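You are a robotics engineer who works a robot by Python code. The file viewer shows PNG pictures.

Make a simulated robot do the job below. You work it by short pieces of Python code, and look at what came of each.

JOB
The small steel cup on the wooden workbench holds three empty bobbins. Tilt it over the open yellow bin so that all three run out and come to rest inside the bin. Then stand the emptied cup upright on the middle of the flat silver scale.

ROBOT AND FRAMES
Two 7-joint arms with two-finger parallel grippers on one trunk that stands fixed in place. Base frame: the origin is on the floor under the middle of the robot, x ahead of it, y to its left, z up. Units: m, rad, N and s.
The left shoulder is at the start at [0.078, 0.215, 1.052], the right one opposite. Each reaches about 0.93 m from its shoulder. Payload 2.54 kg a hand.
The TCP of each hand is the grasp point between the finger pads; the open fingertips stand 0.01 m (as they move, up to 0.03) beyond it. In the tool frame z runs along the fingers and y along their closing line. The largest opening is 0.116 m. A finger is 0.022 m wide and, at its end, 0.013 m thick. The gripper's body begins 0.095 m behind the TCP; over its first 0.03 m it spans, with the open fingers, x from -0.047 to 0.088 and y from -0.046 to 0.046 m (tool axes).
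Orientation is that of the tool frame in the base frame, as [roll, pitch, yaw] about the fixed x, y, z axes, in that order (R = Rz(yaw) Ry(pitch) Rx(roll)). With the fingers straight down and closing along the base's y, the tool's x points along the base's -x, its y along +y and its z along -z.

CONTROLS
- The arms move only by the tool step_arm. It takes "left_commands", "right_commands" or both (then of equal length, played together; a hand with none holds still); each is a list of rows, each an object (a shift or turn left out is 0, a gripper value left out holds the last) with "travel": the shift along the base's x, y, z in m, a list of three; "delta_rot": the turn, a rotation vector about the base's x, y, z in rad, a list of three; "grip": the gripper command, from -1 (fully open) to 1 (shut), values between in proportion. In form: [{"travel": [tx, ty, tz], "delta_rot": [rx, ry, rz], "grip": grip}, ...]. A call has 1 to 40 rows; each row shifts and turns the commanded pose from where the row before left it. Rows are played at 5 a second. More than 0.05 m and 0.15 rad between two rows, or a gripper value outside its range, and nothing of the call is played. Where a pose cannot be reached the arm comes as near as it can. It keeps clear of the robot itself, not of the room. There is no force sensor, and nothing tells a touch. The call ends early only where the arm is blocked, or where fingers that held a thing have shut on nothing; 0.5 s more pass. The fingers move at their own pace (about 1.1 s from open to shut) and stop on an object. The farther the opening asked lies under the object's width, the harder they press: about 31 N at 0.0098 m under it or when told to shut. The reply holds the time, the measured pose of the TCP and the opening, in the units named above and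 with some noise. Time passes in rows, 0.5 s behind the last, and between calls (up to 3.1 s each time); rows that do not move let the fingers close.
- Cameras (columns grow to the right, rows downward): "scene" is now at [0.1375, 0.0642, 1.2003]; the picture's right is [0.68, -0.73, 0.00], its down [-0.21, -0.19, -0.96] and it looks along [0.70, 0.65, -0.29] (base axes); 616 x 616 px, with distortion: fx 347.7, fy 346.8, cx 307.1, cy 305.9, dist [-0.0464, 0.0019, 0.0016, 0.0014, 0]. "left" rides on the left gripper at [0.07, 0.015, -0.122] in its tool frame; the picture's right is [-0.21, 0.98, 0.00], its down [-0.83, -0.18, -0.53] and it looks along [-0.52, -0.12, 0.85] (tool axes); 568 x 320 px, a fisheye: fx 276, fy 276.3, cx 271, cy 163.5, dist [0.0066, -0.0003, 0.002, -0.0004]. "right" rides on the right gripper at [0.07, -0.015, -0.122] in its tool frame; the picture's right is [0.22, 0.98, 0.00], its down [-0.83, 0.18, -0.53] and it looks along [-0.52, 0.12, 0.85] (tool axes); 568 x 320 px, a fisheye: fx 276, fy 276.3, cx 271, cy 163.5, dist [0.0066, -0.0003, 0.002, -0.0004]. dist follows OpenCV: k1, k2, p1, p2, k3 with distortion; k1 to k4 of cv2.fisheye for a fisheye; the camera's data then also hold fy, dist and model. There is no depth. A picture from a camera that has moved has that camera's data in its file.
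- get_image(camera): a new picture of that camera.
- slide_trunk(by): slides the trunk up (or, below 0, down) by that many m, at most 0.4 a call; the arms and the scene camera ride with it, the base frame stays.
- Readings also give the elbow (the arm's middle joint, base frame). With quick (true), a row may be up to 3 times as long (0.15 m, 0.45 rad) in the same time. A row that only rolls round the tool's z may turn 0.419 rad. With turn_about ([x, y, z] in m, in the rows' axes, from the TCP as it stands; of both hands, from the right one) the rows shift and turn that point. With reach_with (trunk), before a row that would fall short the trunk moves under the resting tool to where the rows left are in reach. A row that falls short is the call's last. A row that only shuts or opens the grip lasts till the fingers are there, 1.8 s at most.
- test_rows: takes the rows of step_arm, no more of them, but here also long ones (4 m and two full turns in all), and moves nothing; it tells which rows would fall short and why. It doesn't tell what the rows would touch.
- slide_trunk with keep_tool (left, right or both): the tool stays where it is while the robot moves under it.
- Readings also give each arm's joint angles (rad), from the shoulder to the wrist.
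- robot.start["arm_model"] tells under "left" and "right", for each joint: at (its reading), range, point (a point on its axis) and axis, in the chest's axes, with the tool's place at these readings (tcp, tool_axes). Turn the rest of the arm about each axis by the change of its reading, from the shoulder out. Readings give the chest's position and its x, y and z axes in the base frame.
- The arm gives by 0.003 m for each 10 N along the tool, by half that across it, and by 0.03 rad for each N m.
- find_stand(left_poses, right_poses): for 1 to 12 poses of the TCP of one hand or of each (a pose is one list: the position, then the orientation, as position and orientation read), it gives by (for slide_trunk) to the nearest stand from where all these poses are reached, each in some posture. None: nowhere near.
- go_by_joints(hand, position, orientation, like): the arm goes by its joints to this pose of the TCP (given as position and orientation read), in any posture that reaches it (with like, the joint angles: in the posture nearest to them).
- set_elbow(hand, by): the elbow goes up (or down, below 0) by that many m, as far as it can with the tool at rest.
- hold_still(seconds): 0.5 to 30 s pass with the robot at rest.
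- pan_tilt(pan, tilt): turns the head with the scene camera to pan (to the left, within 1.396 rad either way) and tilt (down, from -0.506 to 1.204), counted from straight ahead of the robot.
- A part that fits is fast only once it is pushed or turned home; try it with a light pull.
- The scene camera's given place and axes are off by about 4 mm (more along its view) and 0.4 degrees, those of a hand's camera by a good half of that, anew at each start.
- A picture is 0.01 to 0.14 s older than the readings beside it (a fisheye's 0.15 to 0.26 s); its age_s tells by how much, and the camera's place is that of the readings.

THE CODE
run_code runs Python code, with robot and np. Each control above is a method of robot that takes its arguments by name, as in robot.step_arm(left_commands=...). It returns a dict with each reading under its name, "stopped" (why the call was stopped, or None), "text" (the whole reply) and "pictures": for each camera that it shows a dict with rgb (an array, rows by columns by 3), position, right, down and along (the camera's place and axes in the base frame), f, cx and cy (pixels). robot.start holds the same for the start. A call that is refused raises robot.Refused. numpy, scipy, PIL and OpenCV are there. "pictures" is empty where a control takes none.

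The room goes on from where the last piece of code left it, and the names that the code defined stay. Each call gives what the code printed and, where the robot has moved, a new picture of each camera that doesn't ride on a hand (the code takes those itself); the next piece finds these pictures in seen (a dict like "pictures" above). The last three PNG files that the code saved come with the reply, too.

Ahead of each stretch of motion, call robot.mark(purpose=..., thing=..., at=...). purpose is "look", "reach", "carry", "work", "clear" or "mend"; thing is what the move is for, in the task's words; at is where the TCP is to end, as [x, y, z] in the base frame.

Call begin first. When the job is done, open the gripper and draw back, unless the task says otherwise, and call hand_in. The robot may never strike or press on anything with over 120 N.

Request:
begin()

```text
The code runs in /workdir/runs/start0.
t: 0.0
left_position: [0.3303, 0.3506, 1.2661]
left_orientation: [3.14, -0.001, -3.141]
left_opening: 0.116
left_joint angles: [0.213, 2.532, 0.312, 1.501, 2.597, -2.011, 0.236]
left_elbow: [0.0364, 0.4093, 1.3427]
right_position: [0.3274, 0.0635, 1.2651]
right_orientation: [3.14, 0.001, 3.14]
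right_opening: 0.1163
right_joint angles: [2.536, 0.11, -1.421, 1.246, -0.653, 2.011, -1.705]
right_elbow: [0.2733, -0.2331, 1.342]
trunk travel left (down, up): [-0.289, 0.0]
chest position: [0.0479, -0.0002, 1.0531]
chest axes: [[1.0, 0.0, 0.0], [0.0, 1.0, 0.0], [0.0, 0.0, 1.0]]
head pan, tilt: [0.745, 0.29]
at 0 s; pictures: scene
```

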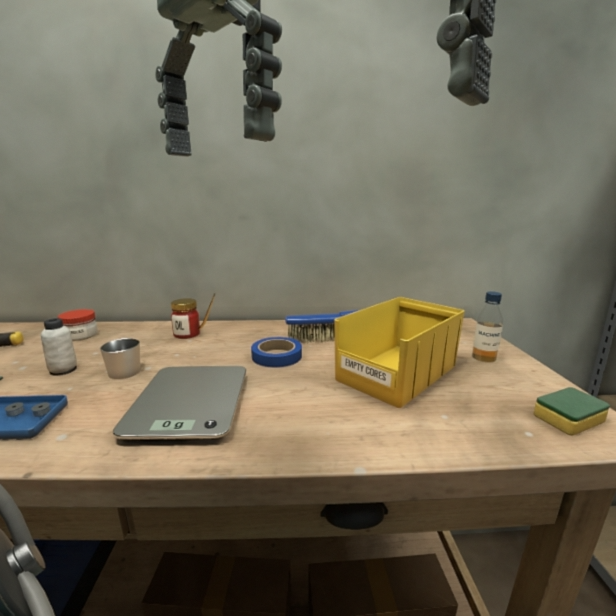

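```python
import numpy as np, cv2, json
from PIL import Image
s=robot.start
for k,v in s.items():
    if k!='pictures': print(k, v)
for k,v in s['pictures'].items():
    print(k,{a:b for a,b in v.items() if a!='rgb'})
P={}
for c in ['scene','left','right']:
    r=robot.get_image(camera=c); P[c]=r['pictures'][c]
    print(c,{a:b for a,b in P[c].items() if a!='rgb'})
    Image.fromarray(P[c]['rgb']).resize((P[c]['rgb'].shape[1]*2,P[c]['rgb'].shape[0]*2),Image.LANCZOS).save(c+'.png')
```

```text
stopped None
text t: 0.0
left_position: [0.3303, 0.3506, 1.2661]
left_orientation: [3.14, -0.001, -3.141]
left_opening: 0.116
left_joint angles: [0.213, 2.532, 0.312, 1.501, 2.597, -2.011, 0.236]
left_elbow: [0.0364, 0.4093, 1.3427]
right_position: [0.3274, 0.0635, 1.2651]
right_orientation: [3.14, 0.001, 3.14]
right_opening: 0.1163
right_joint angles: [2.536, 0.11, -1.421, 1.246, -0.653, 2.011, -1.705]
right_elbow: [0.2733, -0.2331, 1.342]
trunk travel left (down, up): [-0.289, 0.0]
chest position: [0.0479, -0.0002, 1.0531]
chest axes: [[1.0, 0.0, 0.0], [0.0, 1.0, 0.0], [0.0, 0.0, 1.0]]
head pan, tilt: [0.745, 0.29]
t 0.0
left_position [0.3303, 0.3506, 1.2661]
left_orientation [3.14, -0.001, -3.141]
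left_opening 0.116
left_joint angles [0.213, 2.532, 0.312, 1.501, 2.597, -2.011, 0.236]
left_elbow [0.0364, 0.4093, 1.3427]
right_position [0.3274, 0.0635, 1.2651]
right_orientation [3.14, 0.001, 3.14]
right_opening 0.1163
right_joint angles [2.536, 0.11, -1.421, 1.246, -0.653, 2.011, -1.705]
right_elbow [0.2733, -0.2331, 1.342]
trunk travel left (down, up) [-0.289, 0.0]
chest position [0.0479, -0.0002, 1.0531]
chest axes [[1.0, 0.0, 0.0], [0.0, 1.0, 0.0], [0.0, 0.0, 1.0]]
head pan, tilt [0.745, 0.29]
arm_model {'left': {'at': [0.21223, 2.5323, 0.31224, 1.50151, 2.59653, -2.0101, 0.23562], 'range': [[-1.15192, 2.96706], [-0.40143, 2.56563], [-2.56563, 2.56563], [0.03491, 2.51327], [-2.86234, 2.86234], [-2.00713, 2.00713], [-3.00197, 3.00197]], 'point': [[0.03, 0.1506, 0.0], [0.03, 0.215, 0.0], [0.0119, 0.2751, 0.0842], [-0.0126, 0.4103, 0.288], [0.0784, 0.399, 0.35], [0.2816, 0.3501, 0.4487], [0.2818, 0.3501, 0.3937]], 'axis': [[0.0, -1.0, 0.0], [0.9776, 0.0, 0.2107], [0.1728, -0.5723, -0.8017], [0.415, 0.7804, -0.4677], [-0.8792, 0.2116, -0.427], [-0.2333, -0.9724, -0.0014], [-0.0021, -0.001, 1.0]], 'slides': [False, False, False, False, False, False, False], 'tcp': [0.2821, 0.3503, 0.2137], 'tool_axes': [[-1.0, -0.0001, -0.0021], [-0.0001, 1.0, 0.001], [0.0021, 0.001, -1.0]]}, 'right': {'at': [2.53544, 0.10978, -1.42, 1.24651, -0.65258, 2.00992, -1.70466], 'range': [[-1.15192, 2.96706], [-0.40143, 2.56563], [-2.56563, 2.56563], [0.03491, 2.51327], [-2.86234, 2.86234], [-2.00713, 2.00713], [-3.00197, 3.00197]], 'point': [[0.03, -0.1506, 0.0], [0.03, -0.215, 0.0], [0.0895, -0.2265, 0.0858], [0.227, -0.2337, 0.2894], [0.2514, -0.1445, 0.3501], [0.2795, 0.0628, 0.4485], [0.2795, 0.0629, 0.3935]], 'axis': [[0.0, -1.0, 0.0], [0.8218, 0.0, -0.5698], [0.5663, -0.1095, 0.8169],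 [-0.8218, -0.1494, 0.5498], [0.1218, 0.8966, 0.4257], [-0.9909, 0.1344, 0.0004], [-0.0004, 0.0007, -1.0]], 'slides': [False, False, False, False, False, False, False], 'tcp': [0.2795, 0.063, 0.2135], 'tool_axes': [[-1.0, 0.001, 0.0004], [0.001, 1.0, 0.0007], [-0.0004, 0.0007, -1.0]]}}
scene {'position': array([0.1375, 0.0642, 1.2003]), 'right': array([ 0.6785, -0.7346,  0.    ]), 'down': array([-0.2095, -0.1935, -0.9585]), 'along': array([ 0.7041,  0.6504, -0.2852]), 'f': 347.7, 'cx': 307.1, 'cy': 305.9, 'fy': 346.8, 'dist': array([-0.0464,  0.0019,  0.0016,  0.0014,  0.    ]), 'model': 'radial', 'age_s': 0.089}
right {'position': array([0.259 , 0.0486, 1.3859]), 'right': array([-2.143e-01,  9.768e-01,  7.000e-04]), 'down': array([0.8268, 0.1809, 0.5325]), 'along': array([ 0.52  ,  0.1147, -0.8465]), 'f': 276.0, 'cx': 271.0, 'cy': 163.5, 'fy': 276.3, 'dist': array([ 0.0066, -0.0003,  0.002 , -0.0004]), 'model': 'fisheye', 'age_s': 0.224}
left {'position': array([0.2618, 0.3645, 1.3869]), 'right': array([0.2147, 0.9767, 0.0014]), 'down': array([ 0.8238, -0.1819,  0.5368]), 'along': array([ 0.5246, -0.1141, -0.8438]), 'f': 276.0, 'cx': 271.0, 'cy': 163.5, 'fy': 276.3, 'dist': array([ 0.0066, -0.0003,  0.002 , -0.0004]), 'model': 'fisheye', 'age_s': 0.235}
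scene {'position': array([0.1375, 0.0642, 1.2003]), 'right': array([ 0.6785, -0.7346,  0.    ]), 'down': array([-0.2095, -0.1935, -0.9585]), 'along': array([ 0.7041,  0.6504, -0.2852]), 'f': 347.7, 'cx': 307.1, 'cy': 305.9, 'fy': 346.8, 'dist': array([-0.0464,  0.0019,  0.0016,  0.0014,  0.    ]), 'model': 'radial', 'age_s': 0.089}
left {'position': array([0.2618, 0.3645, 1.3869]), 'right': array([0.2147, 0.9767, 0.0014]), 'down': array([ 0.8238, -0.1819,  0.5368]), 'along': array([ 0.5246, -0.1141, -0.8438]), 'f': 276.0, 'cx': 271.0, 'cy': 163.5, 'fy': 276.3, 'dist': array([ 0.0066, -0.0003,  0.002 , -0.0004]), 'model': 'fisheye', 'age_s': 0.235}
right {'position': array([0.259 , 0.0486, 1.3859]), 'right': array([-2.143e-01,  9.768e-01,  7.000e-04]), 'down': array([0.8268, 0.1809, 0.5325]), 'along': array([ 0.52  ,  0.1147, -0.8465]), 'f': 276.0, 'cx': 271.0, 'cy': 163.5, 'fy': 276.3, 'dist': array([ 0.0066, -0.0003,  0.002 , -0.0004]), 'model': 'fisheye', 'age_s': 0.224}
at 0 s; pictures: scene.png, left.png, right.png
```

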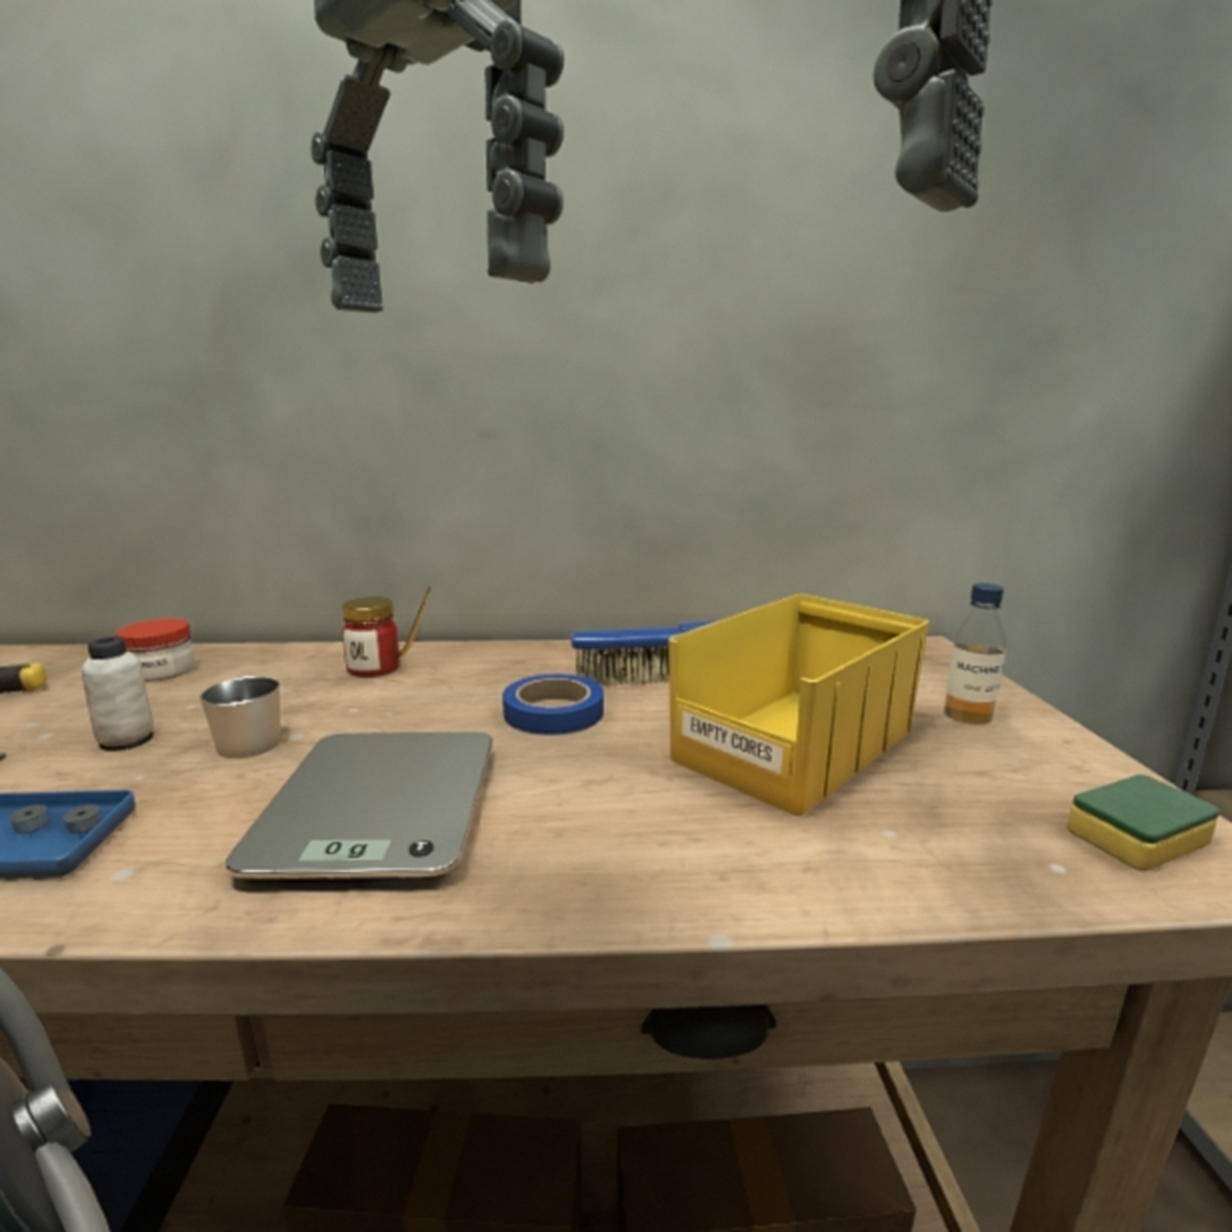

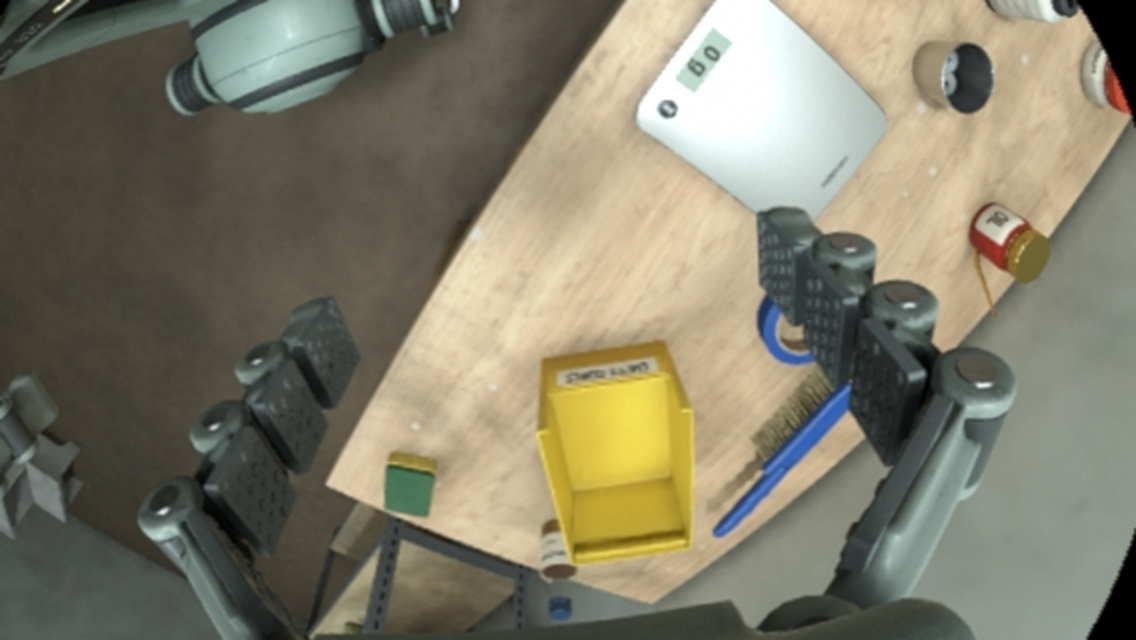

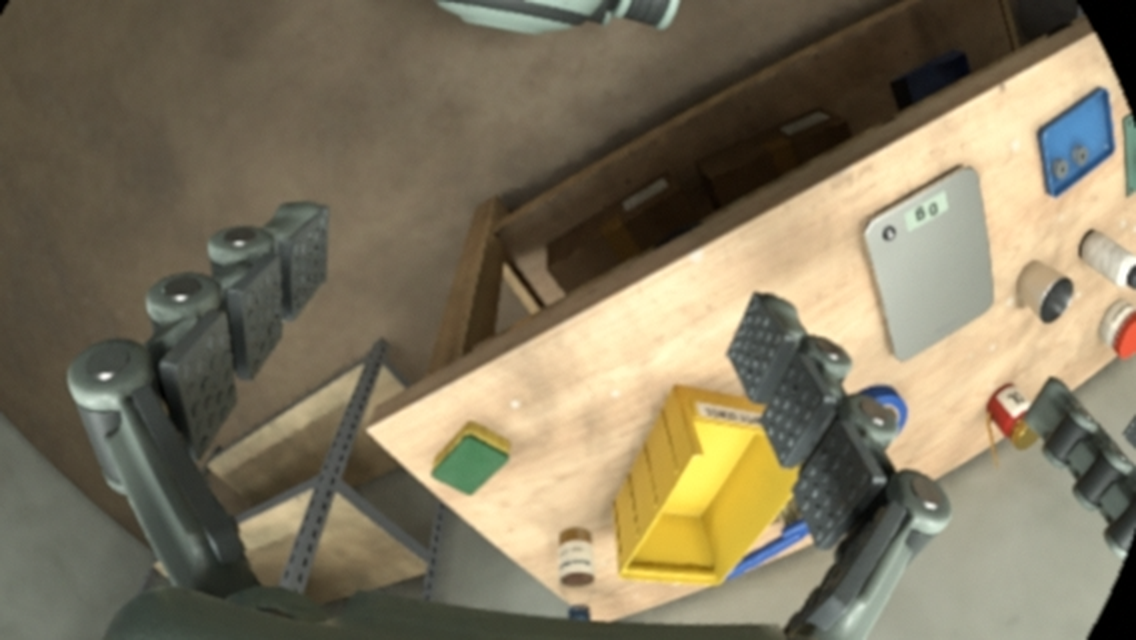

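```python
from scipy.spatial.transform import Rotation as Rot
def Kof(p): return np.array([[p['f'],0,p['cx']],[0,p['fy'],p['cy']],[0,0,1.]])
def Rof(p):
    M=np.array([p['right'],p['down'],p['along']]).T
    U,_,V=np.linalg.svd(M); return U@V
def ray(p,uv):
    a=np.array(uv,float).reshape(-1,1,2)
    if p['model']=='fisheye': n=cv2.fisheye.undistortPoints(a,Kof(p),np.array(p['dist'],float))
    else: n=cv2.undistortPoints(a,Kof(p),np.array(p['dist'],float))
    n=n.reshape(2); d=Rof(p)@np.array([n[0],n[1],1]); return np.array(p['position']),d/np.linalg.norm(d)
def proj(p,X):
    X=np.array(X,float).reshape(-1,3); c=(X-p['position'])@Rof(p)
    if p['model']=='fisheye':
        r=np.hypot(c[:,0],c[:,1]); th=np.arctan2(r,c[:,2]); k=p['dist']
        td=th*(1+k[0]*th**2+k[1]*th**4+k[2]*th**6+k[3]*th**8)
        return np.c_[p['f']*td*c[:,0]/r+p['cx'],p['fy']*td*c[:,1]/r+p['cy']]
    return cv2.projectPoints(c,np.zeros(3),np.zeros(3),Kof(p),np.array(p['dist'],float))[0].reshape(-1,2)
def onz(p,uv,z):
    o,d=ray(p,uv); return o+d*(z-o[2])/d[2]
def tri(obs):
    A=np.zeros((3,3));b=np.zeros(3)
    for p,uv in obs:
        o,d=ray(p,uv);M=np.eye(3)-np.outer(d,d);A+=M;b+=M@o
    X=np.linalg.solve(A,b)
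    return X.round(4),[np.round(proj(p,X)[0]-uv,1).tolist() for p,uv in obs]
def crop(p,box,s,name,pts=None,grid=10):
    x0,y0,x1,y1=box
    im=cv2.resize(p['rgb'][y0:y1,x0:x1],None,fx=s,fy=s,interpolation=cv2.INTER_CUBIC).copy()
    if grid:
        for x in range((x0//grid+1)*grid,x1,grid):
            X=int((x-x0+.5)*s); cv2.line(im,(X,0),(X,8),(255,0,0),1); cv2.putText(im,str(x),(X-12,20),0,.4,(255,0,0),1)
        for y in range((y0//grid+1)*grid,y1,grid):
            Y=int((y-y0+.5)*s); cv2.line(im,(0,Y),(8,Y),(255,0,0),1); cv2.putText(im,str(y),(10,Y+4),0,.4,(255,0,0),1)
        for x in range((x0//grid+1)*grid,x1,grid):
            for y in range((y0//grid+1)*grid,y1,grid):
                cv2.circle(im,(int((x-x0+.5)*s),int((y-y0+.5)*s)),1,(0,255,255),-1)
    if pts is not None:
        for u,v in pts: cv2.circle(im,(int((u-x0+.5)*s),int((v-y0+.5)*s)),1,(255,0,255),-1)
    Image.fromarray(im).save(name)
crop(P['scene'],(85,320,265,455),7,'a.png')
crop(P['left'],(310,0,550,130),5,'b.png')
crop(P['right'],(420,70,568,190),8,'c.png')
```

```text
at 0 s; pictures: a.png, b.png, c.png
```

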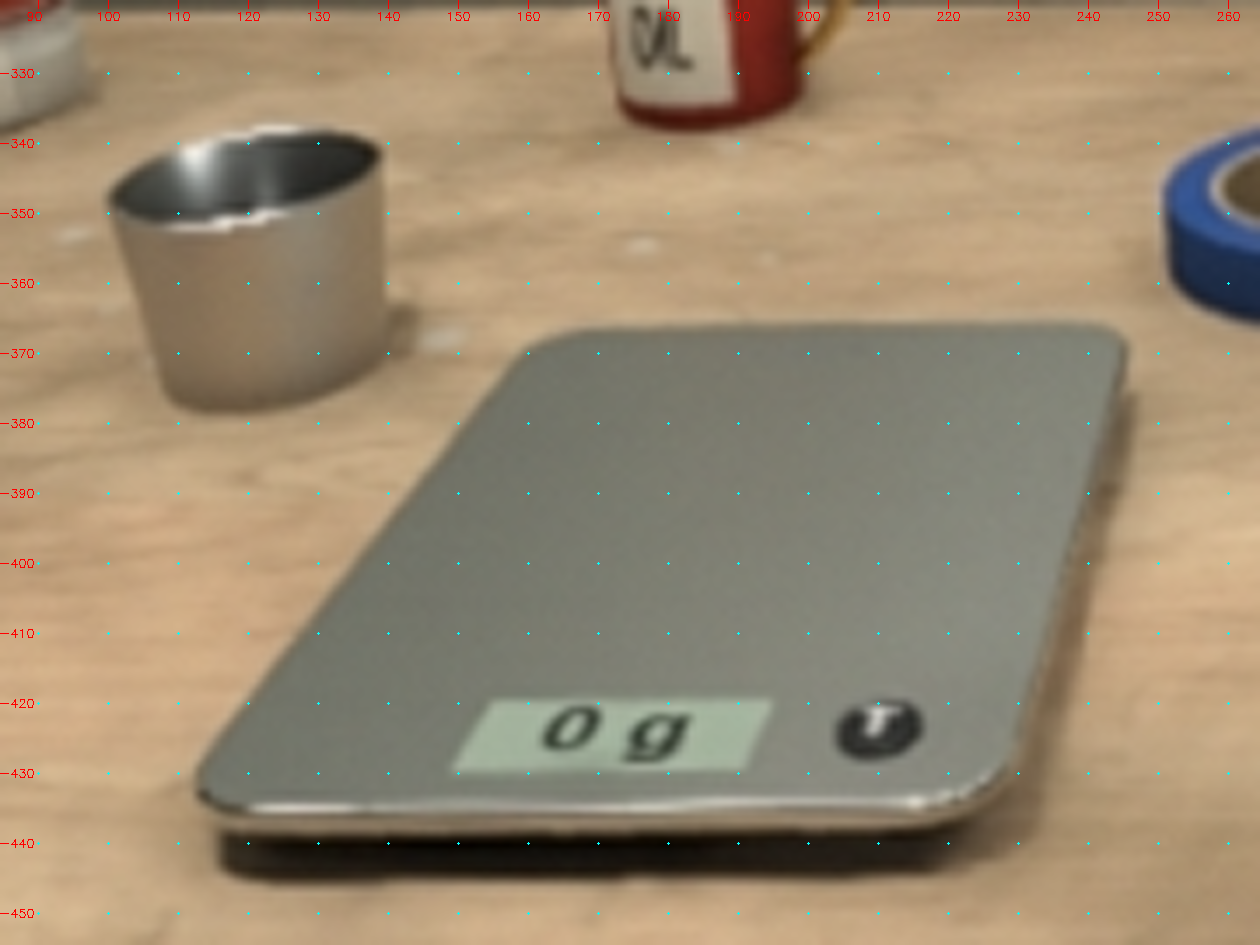

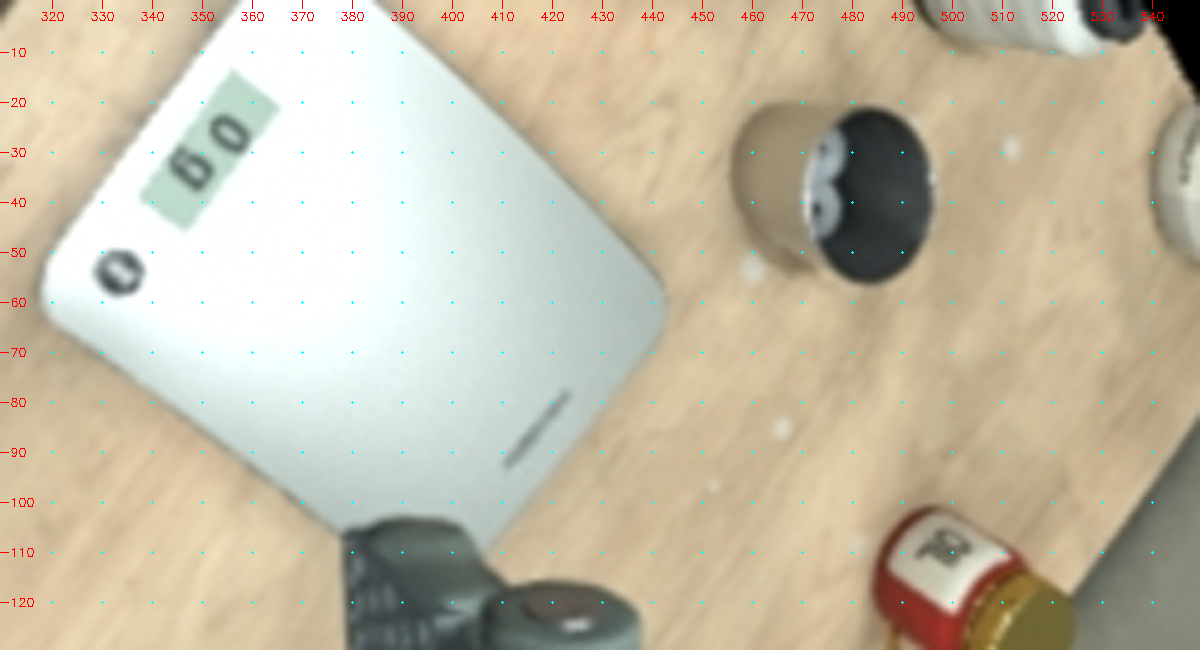

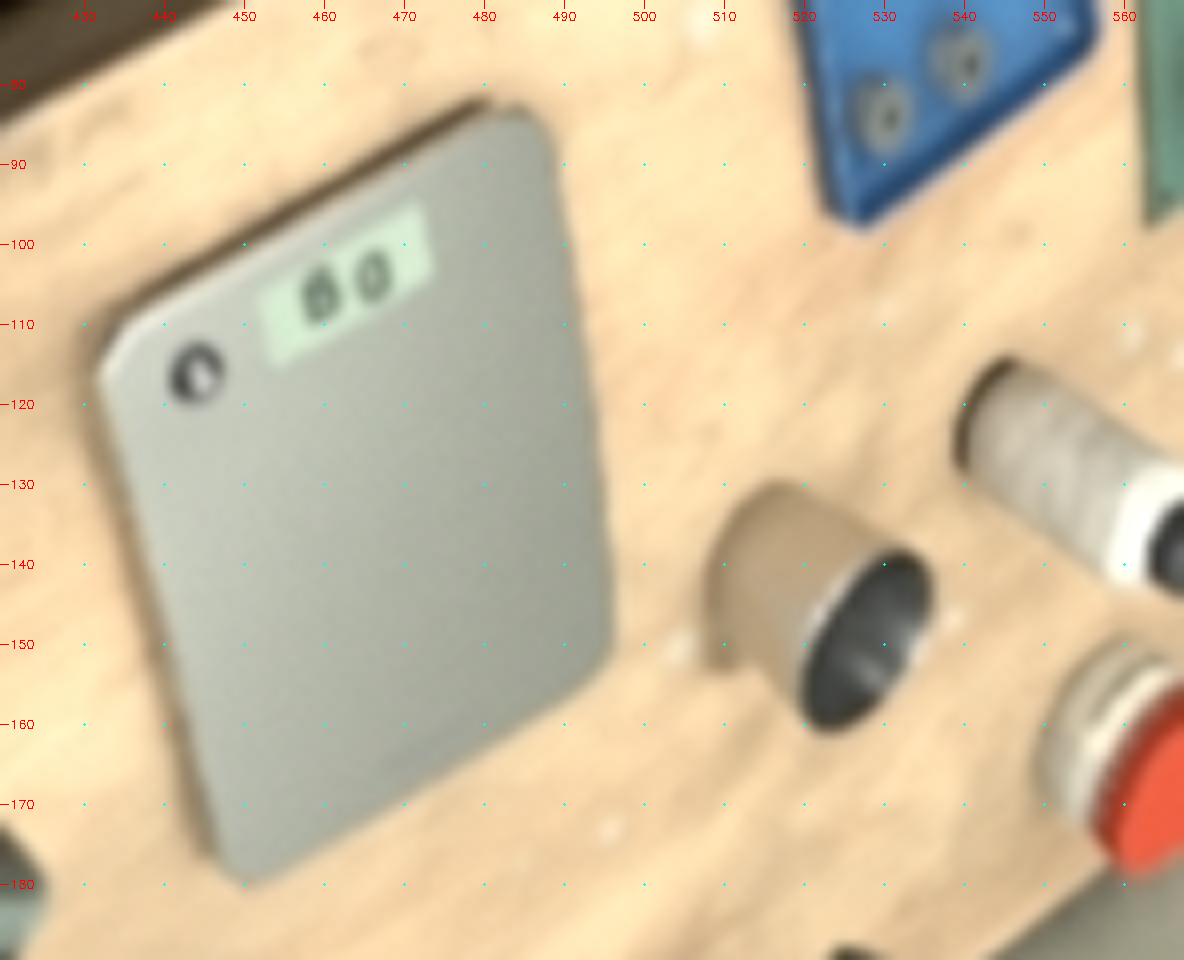

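```python
S,L,R_=P['scene'],P['left'],P['right']
print('button',tri([(S,(210,423.7)),(L,(333.4,54)),(R_,(444,116.2))]))
print('disp1',tri([(S,(155,419.5)),(L,(365.6,20.8)),(R_,(474,103.6))]))
print('disp2',tri([(S,(195,419.5)),(L,(346.4,46)),(R_,(453.6,115.7))]))
print('disp3',tri([(S,(191,429.5)),(L,(337,39.4)),(R_,(451.3,106))]))
print('disp4',tri([(S,(149,430)),(L,(356.2,13.4)),(R_,(472,94.3))]))
print('spot',tri([(S,(147,368)),(L,(460,53.2)),(R_,(504.7,150.6))]))
print('spot2',tri([(S,(176,354.5)),(L,(466,85)),(R_,(495.6,173.2))]))
print('spot3',tri([(S,(95,353)),(L,(511.8,29.2)),(R_,(561,111))]))
print('spot3b',tri([(S,(95,353)),(L,(511.8,29.2)),(R_,(538.5,146.5))]))
print('cup',tri([(S,(119.6,344.8)),(L,(483.3,38.6)),(R_,(527.7,149.5))]))
print('spot4',tri([(S,(528.5,434)),(L,(207.5,212.7)),(R_,(257,202))]))
print('spot5',tri([(S,(360,470)),(L,(237.5,117)),(R_,(348,128))]))
crop(S,(320,280,510,420),6,'a.png')
crop(L,(250,150,390,320),6,'b.png')
crop(R_,(270,180,420,320),7,'c.png')
```

```text
button (array([0.3619, 0.4583, 0.8937]), [[2.9, -0.8], [0.5, -2.2], [0.1, 0.1]])
disp1 (array([0.3092, 0.5258, 0.8947]), [[2.1, -0.7], [0.4, -2.1], [-0.3, 0.3]])
disp2 (array([0.3521, 0.4843, 0.8932]), [[2.6, -0.7], [0.5, -1.5], [0.2, -0.3]])
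disp3 (array([0.3361, 0.4687, 0.8913]), [[2.5, -0.3], [0.1, -2.5], [0.1, 0.8]])
disp4 (array([0.2931, 0.5109, 0.8922]), [[2.1, -0.6], [0.1, -2.7], [-0.4, 0.8]])
spot (array([0.3926, 0.749 , 0.8721]), [[2.4, -0.6], [0.7, -2.1], [-0.2, -0.1]])
spot2 (array([0.468 , 0.77  , 0.8709]), [[2.0, -0.4], [0.5, -2.0], [0.0, 0.2]])
spot3 (array([0.2778, 0.7638, 0.9695]), [[-17.3, -16.0], [-16.5, -27.7], [-12.3, 21.8]])
spot3b (array([0.3396, 0.9164, 0.8704]), [[1.5, -0.0], [0.2, -2.0], [-0.1, 0.6]])
cup (array([0.3503, 0.7649, 0.9323]), [[1.7, -0.3], [0.5, -2.0], [-0.3, 0.3]])
spot4 (array([0.6864, 0.1098, 0.874 ]), [[5.0, -2.1], [1.3, -1.7], [0.7, -0.5]])
spot5 (array([0.4527, 0.2565, 0.8757]), [[4.1, -1.5], [0.9, -2.3], [0.4, -0.0]])
at 0 s; pictures: a.png, b.png, c.png
```

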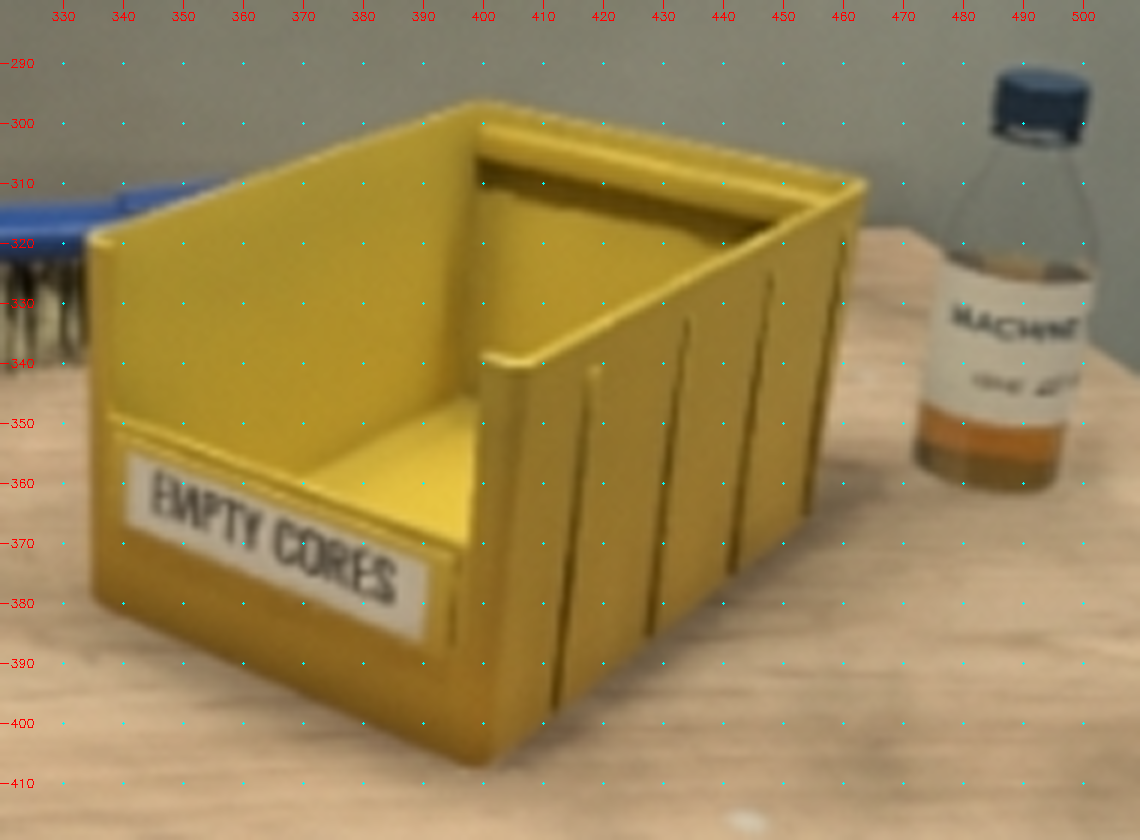

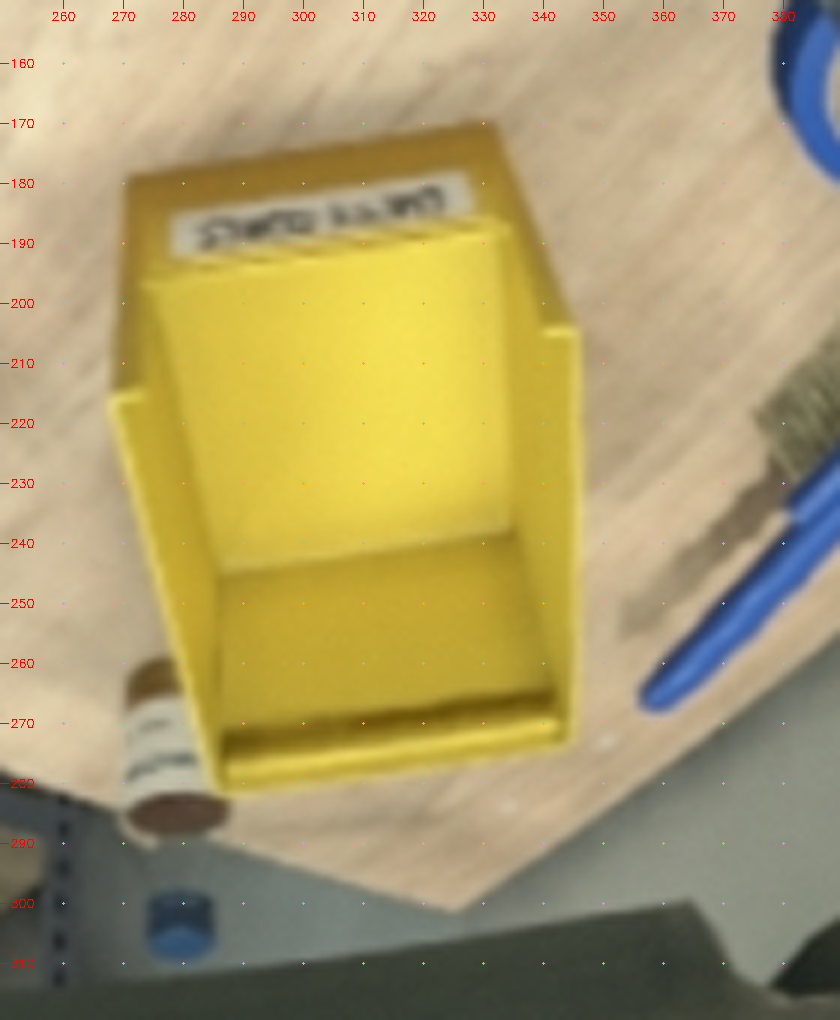

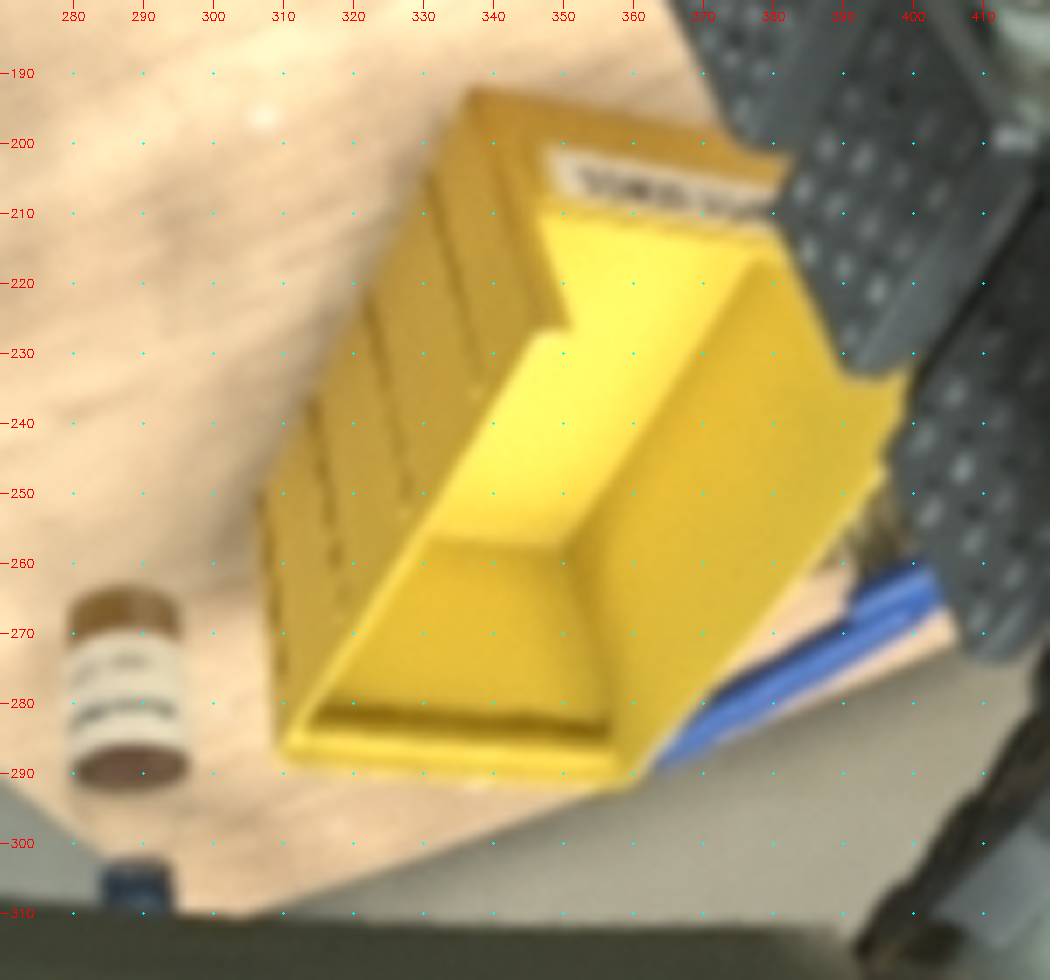

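```python
from scipy.optimize import least_squares
obs={
'button':dict(S=(210,423.7),L=(333.4,54),R=(444,116.2)),
'd1':dict(S=(155,419.5),L=(365.6,20.8),R=(474,103.6)),
'd2':dict(S=(195,419.5),L=(346.4,46),R=(453.6,115.7)),
'd3':dict(S=(191,429.5),L=(337,39.4),R=(451.3,106)),
'd4':dict(S=(149,430),L=(356.2,13.4),R=(472,94.3)),
's1':dict(S=(147,368),L=(460,53.2),R=(504.7,150.6)),
's2':dict(S=(176,354.5),L=(466,85),R=(495.6,173.2)),
's3':dict(S=(95,353),L=(511.8,29.2),R=(538.5,146.5)),
's4':dict(S=(528.3,434),L=(207.5,212.7),R=(257,202)),
's5':dict(S=(360,470),L=(237.5,117),R=(348,128)),
's6':dict(S=(444,416.3),L=(246,193.5),R=(307,196.2)),
'cup':dict(S=(119.6,344.8),L=(483.3,38.6),R=(527.7,149.5)),
'bFR':dict(S=(407,340),L=(268.3,216),R=(346,227.5)),
'bFL':dict(S=(334.5,319),L=(345.7,204)),
'bBR':dict(S=(463.5,309.5),L=(285.5,282),R=(309.5,288)),
'bBL':dict(S=(399,296.5),L=(345,273.5),R=(360,292)),
'bFRb':dict(S=(401,407.5),L=(270.7,178.7),R=(336.5,192)),
'bFLb':dict(S=(335,379.5),L=(332,169.7)),
'lab':dict(S=(390,386.5),L=(278,185),R=(347.7,201)),
'bBLi':dict(S=(398,346),L=(335,238),R=(350,258)),
'botcap':dict(S=(493.3,293),L=(279.7,306.7)),
}
cams=dict(S=S,L=L,R=R_); names=list(obs)
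def adj(p,x):
    q=dict(p); M=Rot.from_rotvec(x[3:]).as_matrix()@Rof(p)
    q['position']=p['position']+x[:3]; q['right'],q['down'],q['along']=M.T; return q
X0=np.array([tri([(cams[c],uv) for c,uv in obs[n].items()])[0] for n in names])
def res(x):
    r=[];cs={}
    for i,c in enumerate('SLR'):
        cs[c]=adj(cams[c],x[6*i:6*i+6]); k=1 if c=='S' else .6
        r+=list(x[6*i:6*i+3]/(.003*k))+list(x[6*i+3:6*i+6]/(.005*k))
    X=x[20:].reshape(-1,3)
    for n,Xi in zip(names,X):
        for c,uv in obs[n].items(): r+=list((proj(cs[c],Xi)[0]-uv)/.5)
        if n[0]=='s': r.append((Xi[2]-x[18])/.0003)
        if n[0]=='d': r.append((Xi[2]-x[19])/.0003)
    return np.array(r)
sol=least_squares(res,np.r_[np.zeros(18),.872,.892,X0.ravel()],x_scale=.001)
print(sol.cost,sol.x[:18].reshape(3,6).round(4),sol.x[18:20])
PT=dict(zip(names,sol.x[20:].reshape(-1,3)))
for n in names: print(n,PT[n].round(4))
S2,L2,R2=[adj(cams[c],sol.x[6*i:6*i+6]) for i,c in enumerate('SLR')]
zt,zs=sol.x[18:20]
cov=np.linalg.inv(sol.jac.T@sol.jac); print(np.sqrt(np.diag(cov))[18:23])
```

```text
23.98615667559371 [[-0.0005 -0.0045  0.0029 -0.     -0.0075 -0.0027]
 [-0.0007  0.0006 -0.0005  0.0009  0.0026  0.0023]
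 [ 0.0008  0.001  -0.0005  0.0013  0.     -0.0025]] [0.87664332 0.89498165]
button [0.3628 0.4576 0.8959]
d1 [0.3109 0.5262 0.8951]
d2 [0.3532 0.4837 0.895 ]
d3 [0.337  0.4673 0.8949]
d4 [0.2943 0.5097 0.8949]
s1 [0.3927 0.7452 0.8766]
s2 [0.4674 0.7648 0.8766]
s3 [0.3402 0.9092 0.8766]
s4 [0.6858 0.1091 0.8766]
s5 [0.4539 0.256  0.8767]
s6 [0.6448 0.2227 0.8767]
cup [0.3507 0.7604 0.9369]
bFR [0.613  0.2839 1.0019]
bFL [0.6179 0.4322 1.0014]
bBR [0.8399 0.2765 1.004 ]
bBL [0.8461 0.424  1.0036]
bFRb [0.617  0.287  0.8783]
bFLb [0.6205 0.4282 0.8783]
lab [0.6102 0.3055 0.9143]
bBLi [0.8471 0.4182 0.8819]
botcap [0.9213 0.2457 1.029 ]
[0.00431581 0.00389788 0.0019681  0.002841   0.00403871]
at 0 s; pictures: none, as the robot has not moved
```

```python
def circ(c,r,n=40): 
    t=np.linspace(0,2*np.pi,n,endpoint=False); return np.c_[c[0]+r*np.cos(t),c[1]+r*np.sin(t),np.full(n,c[2])]
c=PT['cup']
for p,uvs in [(S2,[(100,348),(139.3,341.5),(115,352.5),(125,337.5)]),(L2,[(470,38),(496.6,38),(483,20.8),(483,56.6)]),(R2,[(532,137.6),(523,161.2),(536.5,144),(519,155)])]:
    print([np.linalg.norm(onz(p,uv,c[2])-c).round(4) for uv in uvs])
# scale outline
def line(p,a,b,z): return onz(p,a,z)[:2],onz(p,b,z)[:2]
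def inter(l1,l2):
    t=np.linalg.solve(np.c_[l1[1]-l1[0],l2[0]-l2[1]],l2[0]-l1[0]); return l1[0]+t[0]*(l1[1]-l1[0])
ls=[line(S2,(114,428),(158,371),zs),line(S2,(170,366.5),(238,365.5),zs),line(S2,(245,372),(229,427),zs),line(S2,(215,435.5),(122,436),zs)]
cs=np.array([inter(ls[i],ls[(i+1)%4]) for i in range(4)]);print(cs,cs.mean(0),[np.linalg.norm(cs[i]-cs[i-1]) for i in range(4)])
ls=[line(R2,(489,90),(496.3,148),zs),line(R2,(493,155),(454,179),zs),line(R2,(446.5,176),(432.5,120),zs),line(R2,(436,110),(480,84),zs)]
cs2=np.array([inter(ls[i],ls[(i+1)%4]) for i in range(4)]);print(cs2,cs2.mean(0))
print('spool top',tri([(S2,(52.5,322)),(R2,(567,138))]), 'spool base',onz(S2,(62,368.5),zt))
print('oil lid',tri([(S2,(183.5,302)),(L2,(515.5,128))]))
print('red lid',onz(S2,(77,314),zt+.05),'tape',onz(S2,(276.5,345),zt+.024), 'tray',onz(S2,(66,396),zt+.015),onz(S2,(33,430),zt+.015))
print('edge',onz(S2,(0,478),zt),onz(S2,(300,477),zt),onz(S2,(615,463),zt),'back',onz(S2,(10,321),zt),onz(S2,(470,318),zt))
pts=np.r_[circ(c,.036),circ([c[0],c[1],zt],.031)]
crop(S2,(85,325,160,390),12,'a.png',proj(S2,pts))
crop(L2,(440,5,515,70),12,'b.png',proj(L2,pts))
crop(R2,(490,115,560,175),12,'c.png',proj(R2,pts))
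```

```text
[np.float64(0.0349), np.float64(0.0365), np.float64(0.0389), np.float64(0.0405)]
[np.float64(0.0355), np.float64(0.0382), np.float64(0.0353), np.float64(0.0362)]
[np.float64(0.0351), np.float64(0.0365), np.float64(0.0374), np.float64(0.0355)]
[[0.4002286  0.6920117 ]
 [0.52134373 0.57352915]
 [0.36426439 0.41864819]
 [0.24748907 0.53663193]] [0.38333145 0.55520524] [np.float64(0.21788124837263034), np.float64(0.16943136974258524), np.float64(0.22059472345049344), np.float64(0.16600192024164256)]
[[0.40268938 0.69149008]
 [0.52210376 0.57321979]
 [0.36710578 0.41977796]
 [0.24665076 0.53717174]] [0.38463742 0.55541489]
spool top (array([0.2631, 0.8533, 0.9842]), [[0.6, 0.2], [0.3, -0.1]]) spool base [0.26461161 0.87248272 0.87664332]
oil lid (array([0.5481, 0.8653, 0.9648]), [[-0.5, 0.1], [-0.2, 0.5]])
red lid [0.35854776 1.09432129 0.92664332] tape [0.62401277 0.59803826 0.90064332] tray [0.23594149 0.70858881 0.89164332] [0.17504274 0.63487866 0.89164332]
edge [0.12506684 0.57333859 0.87664332] [0.3924499  0.30429052 0.87664332] [0.69206056 0.00431106 0.87664332] back [0.23448734 1.35438659 0.87664332] [1.20880185 0.36821509 0.87664332]
at 0 s; pictures: a.png, b.png, c.png
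```

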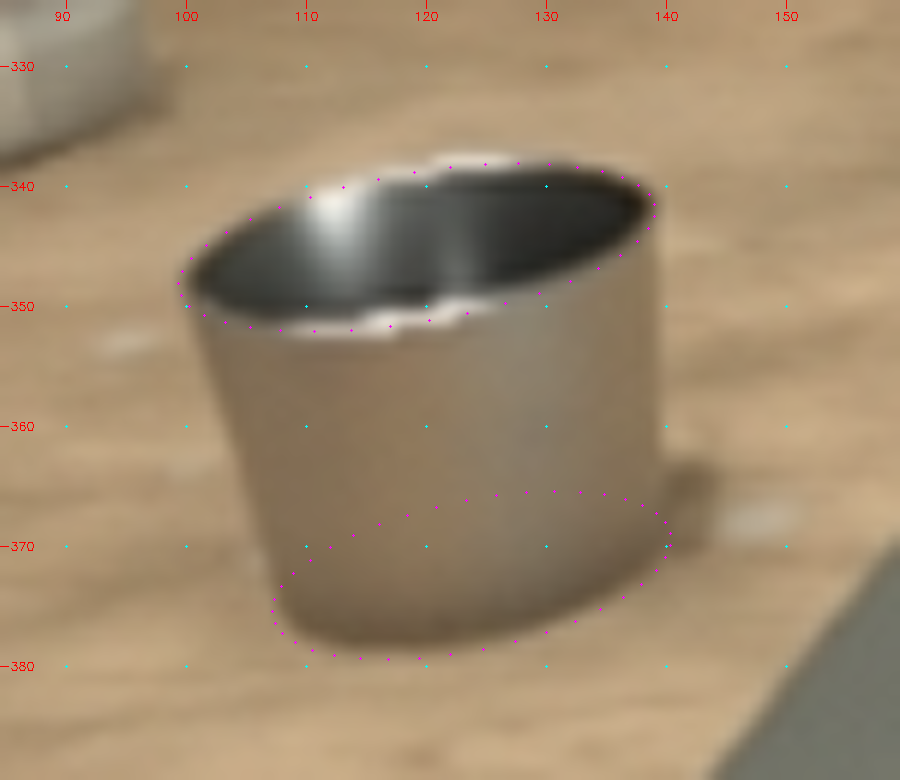

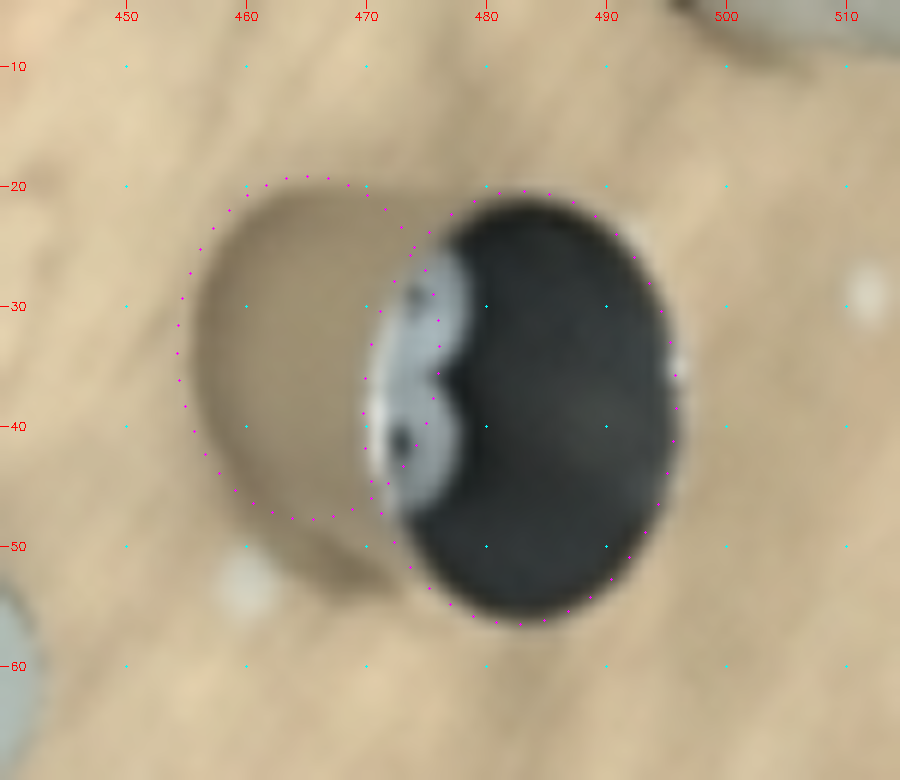

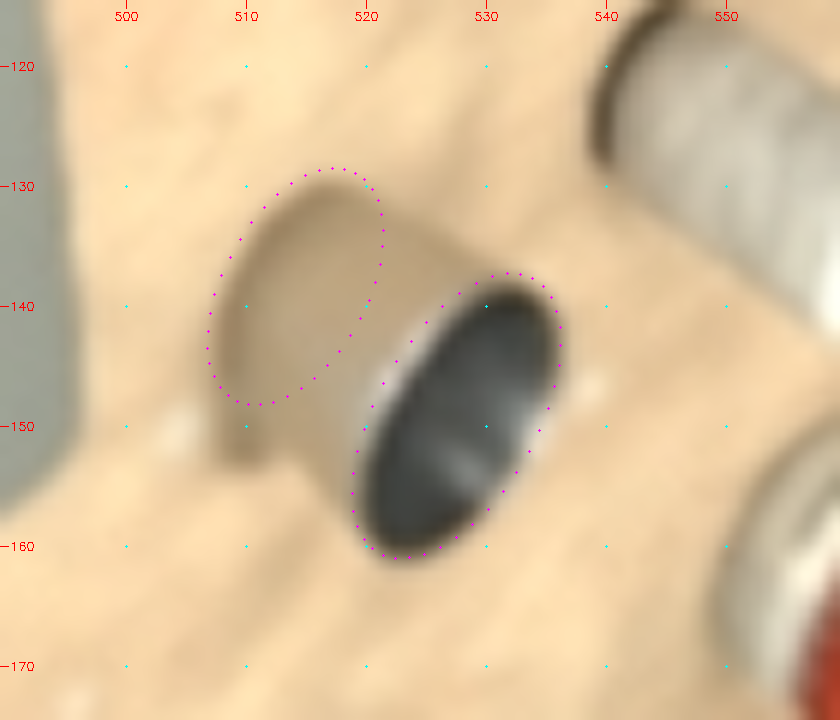

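```python
am=robot.start['arm_model']['left']; chest=np.array(robot.start['chest position'])
rng=np.array(am['range']); q0=np.array(am['at'])
def fk(q):
    Rm=np.eye(3);t=np.zeros(3);pts=[]
    for i in range(7):
        p=np.array(am['point'][i]);a=np.array(am['axis'][i]);a=a/np.linalg.norm(a)
        pts.append(Rm@p+t+chest)
        Ri=Rot.from_rotvec(a*(q[i]-q0[i])).as_matrix()
        t=t+Rm@(p-Ri@p);Rm=Rm@Ri
    return Rm@np.array(am['tcp'])+t+chest,Rm@np.array(am['tool_axes']).T,np.array(pts)
def ori(head,pitch,roll=0):
    h,p,r=np.radians([head,pitch,roll])
    z=np.array([np.cos(p)*np.cos(h),np.cos(p)*np.sin(h),-np.sin(p)]);x=np.array([np.sin(p)*np.cos(h),np.sin(p)*np.sin(h),np.cos(p)])
    return np.c_[x,np.cross(z,x),z]@Rot.from_rotvec([0,0,r]).as_matrix()
def ik(p,Rm,qs,w=.003):
    def f(q):
        a,b,_=fk(q); return np.r_[a-p,.2*Rot.from_matrix(b@Rm.T).as_rotvec(),w*(q-qs)]
    r=least_squares(f,np.clip(qs,rng[:,0]+1e-3,rng[:,1]-1e-3),bounds=(rng[:,0],rng[:,1]))
    return r.x,np.linalg.norm(r.fun[:6])
rs=np.random.RandomState(0)
for name,p,Rm in [('grasp',[.3507,.7604,.912],ori(60,28)),('bin',[.70,.355,1.06],ori(10,15))]:
    print(name); out=[]
    for k in range(25):
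        q,e=ik(np.array(p),Rm,rs.uniform(rng[:,0],rng[:,1]),1e-4)
        if e<1e-3: out.append(np.r_[q,fk(q)[2][3]])
    for o in sorted(out,key=lambda o:o[-1]): print(o.round(2))
```

```text
grasp
[ 0.32  0.42  1.11  2.01  0.04 -1.44  2.99  0.19  0.37  0.76]
[ 0.04  0.55  1.05  2.01  0.17 -1.42 -3.    0.1   0.41  0.76]
[ 0.04  0.55  1.05  2.01  0.17 -1.42 -3.    0.1   0.41  0.76]
[-0.01  0.57  1.04  2.01  0.19 -1.41 -2.95  0.09  0.42  0.77]
[ 0.6   0.3   1.2   2.01 -0.11 -1.43  2.69  0.27  0.34  0.79]
[-0.45  0.78  1.06  2.01 -2.78  1.29  0.6  -0.02  0.47  0.84]
[-0.6   0.84  1.09  2.01  0.4  -1.25 -2.43 -0.04  0.49  0.87]
[ 1.09  0.17  1.42  2.01 -0.32 -1.32  2.19  0.38  0.29  0.9 ]
[-0.8   0.9   1.14  2.01  0.44 -1.19 -2.29 -0.06  0.5   0.91]
[ 1.19  0.16  1.47  2.01  2.78  1.29 -1.04  0.4   0.29  0.93]
[-1.04  0.96  1.23  2.01  0.47 -1.12 -2.13 -0.08  0.51  0.95]
[ 1.36  0.15  1.56  2.01 -0.41 -1.23  1.93  0.41  0.29  0.98]
[ 1.55  0.15  1.65  2.01 -0.46 -1.14  1.74  0.42  0.29  1.04]
[ 1.65  0.17  1.7   2.01  2.66  1.1  -1.51  0.42  0.29  1.08]
[ 1.26  2.12 -1.5   2.01 -2.65  0.9   1.5  -0.08  0.52  1.1 ]
[ 2.12  0.28  1.92  2.01  2.66  0.87 -2.02  0.36  0.33  1.22]
[ 0.19  2.33 -1.07  2.01  0.23 -0.64 -0.72  0.04  0.48  1.28]
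[ 2.96  0.66  2.11  2.01 -0.03 -0.6  -0.16  0.13  0.44  1.31]
[-0.35  2.57 -1.04  2.01 -0.17 -0.62  0.13  0.19  0.42  1.32]
bin
[ 0.78  0.07  0.25  1.96  0.02 -1.43  3.    0.34  0.24  0.82]
[ 0.78  0.07  0.25  1.96  0.02 -1.43  3.    0.34  0.24  0.82]
[ 0.74  0.6  -0.12  1.96 -2.86  1.35  0.42  0.29  0.41  0.85]
[ 0.74  0.6  -0.12  1.96 -2.86  1.35  0.42  0.29  0.41  0.85]
[ 0.74  0.6  -0.12  1.96 -2.86  1.35  0.42  0.29  0.41  0.85]
[ 0.79  0.78 -0.27  1.96  0.35 -1.29 -2.55  0.27  0.46  0.89]
[ 0.85  0.9  -0.41  1.96  0.4  -1.24 -2.42  0.26  0.48  0.92]
[ 1.32  1.17 -1.07  1.96 -2.65  1.09  1.08  0.23  0.53  1.02]
[ 1.71  1.21 -1.54  1.96  0.51 -1.01 -1.9   0.22  0.53  1.07]
[ 1.97  1.19 -1.85  1.96  0.52 -0.96 -1.8   0.21  0.53  1.11]
[-0.58  2.17  0.53  1.96  0.49 -0.79 -1.4   0.21  0.5   1.21]
[-0.48  2.3   0.34  1.96  0.44 -0.72 -1.2   0.21  0.47  1.26]
[ 2.47 -0.4   2.48  1.96  2.67  0.77 -2.15  0.29  0.09  1.3 ]
[ 2.47 -0.4   2.48  1.96 -0.47 -0.77  0.99  0.29  0.09  1.3 ]
[-0.41  2.51  0.14  1.96 -2.82  0.64  2.27  0.21  0.42  1.31]
[-0.4   2.56  0.11  1.96  0.29 -0.62 -0.8   0.21  0.41  1.31]
at 0 s; pictures: none, as the robot has not moved
```

```python
crop(S,(140,0,300,170),6,'a.png')
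crop(L,(360,90,530,320),4,'b.png')
crop(L,(50,130,200,320),5,'c.png')
```

```text
at 0 s; pictures: a.png, b.png, c.png
```

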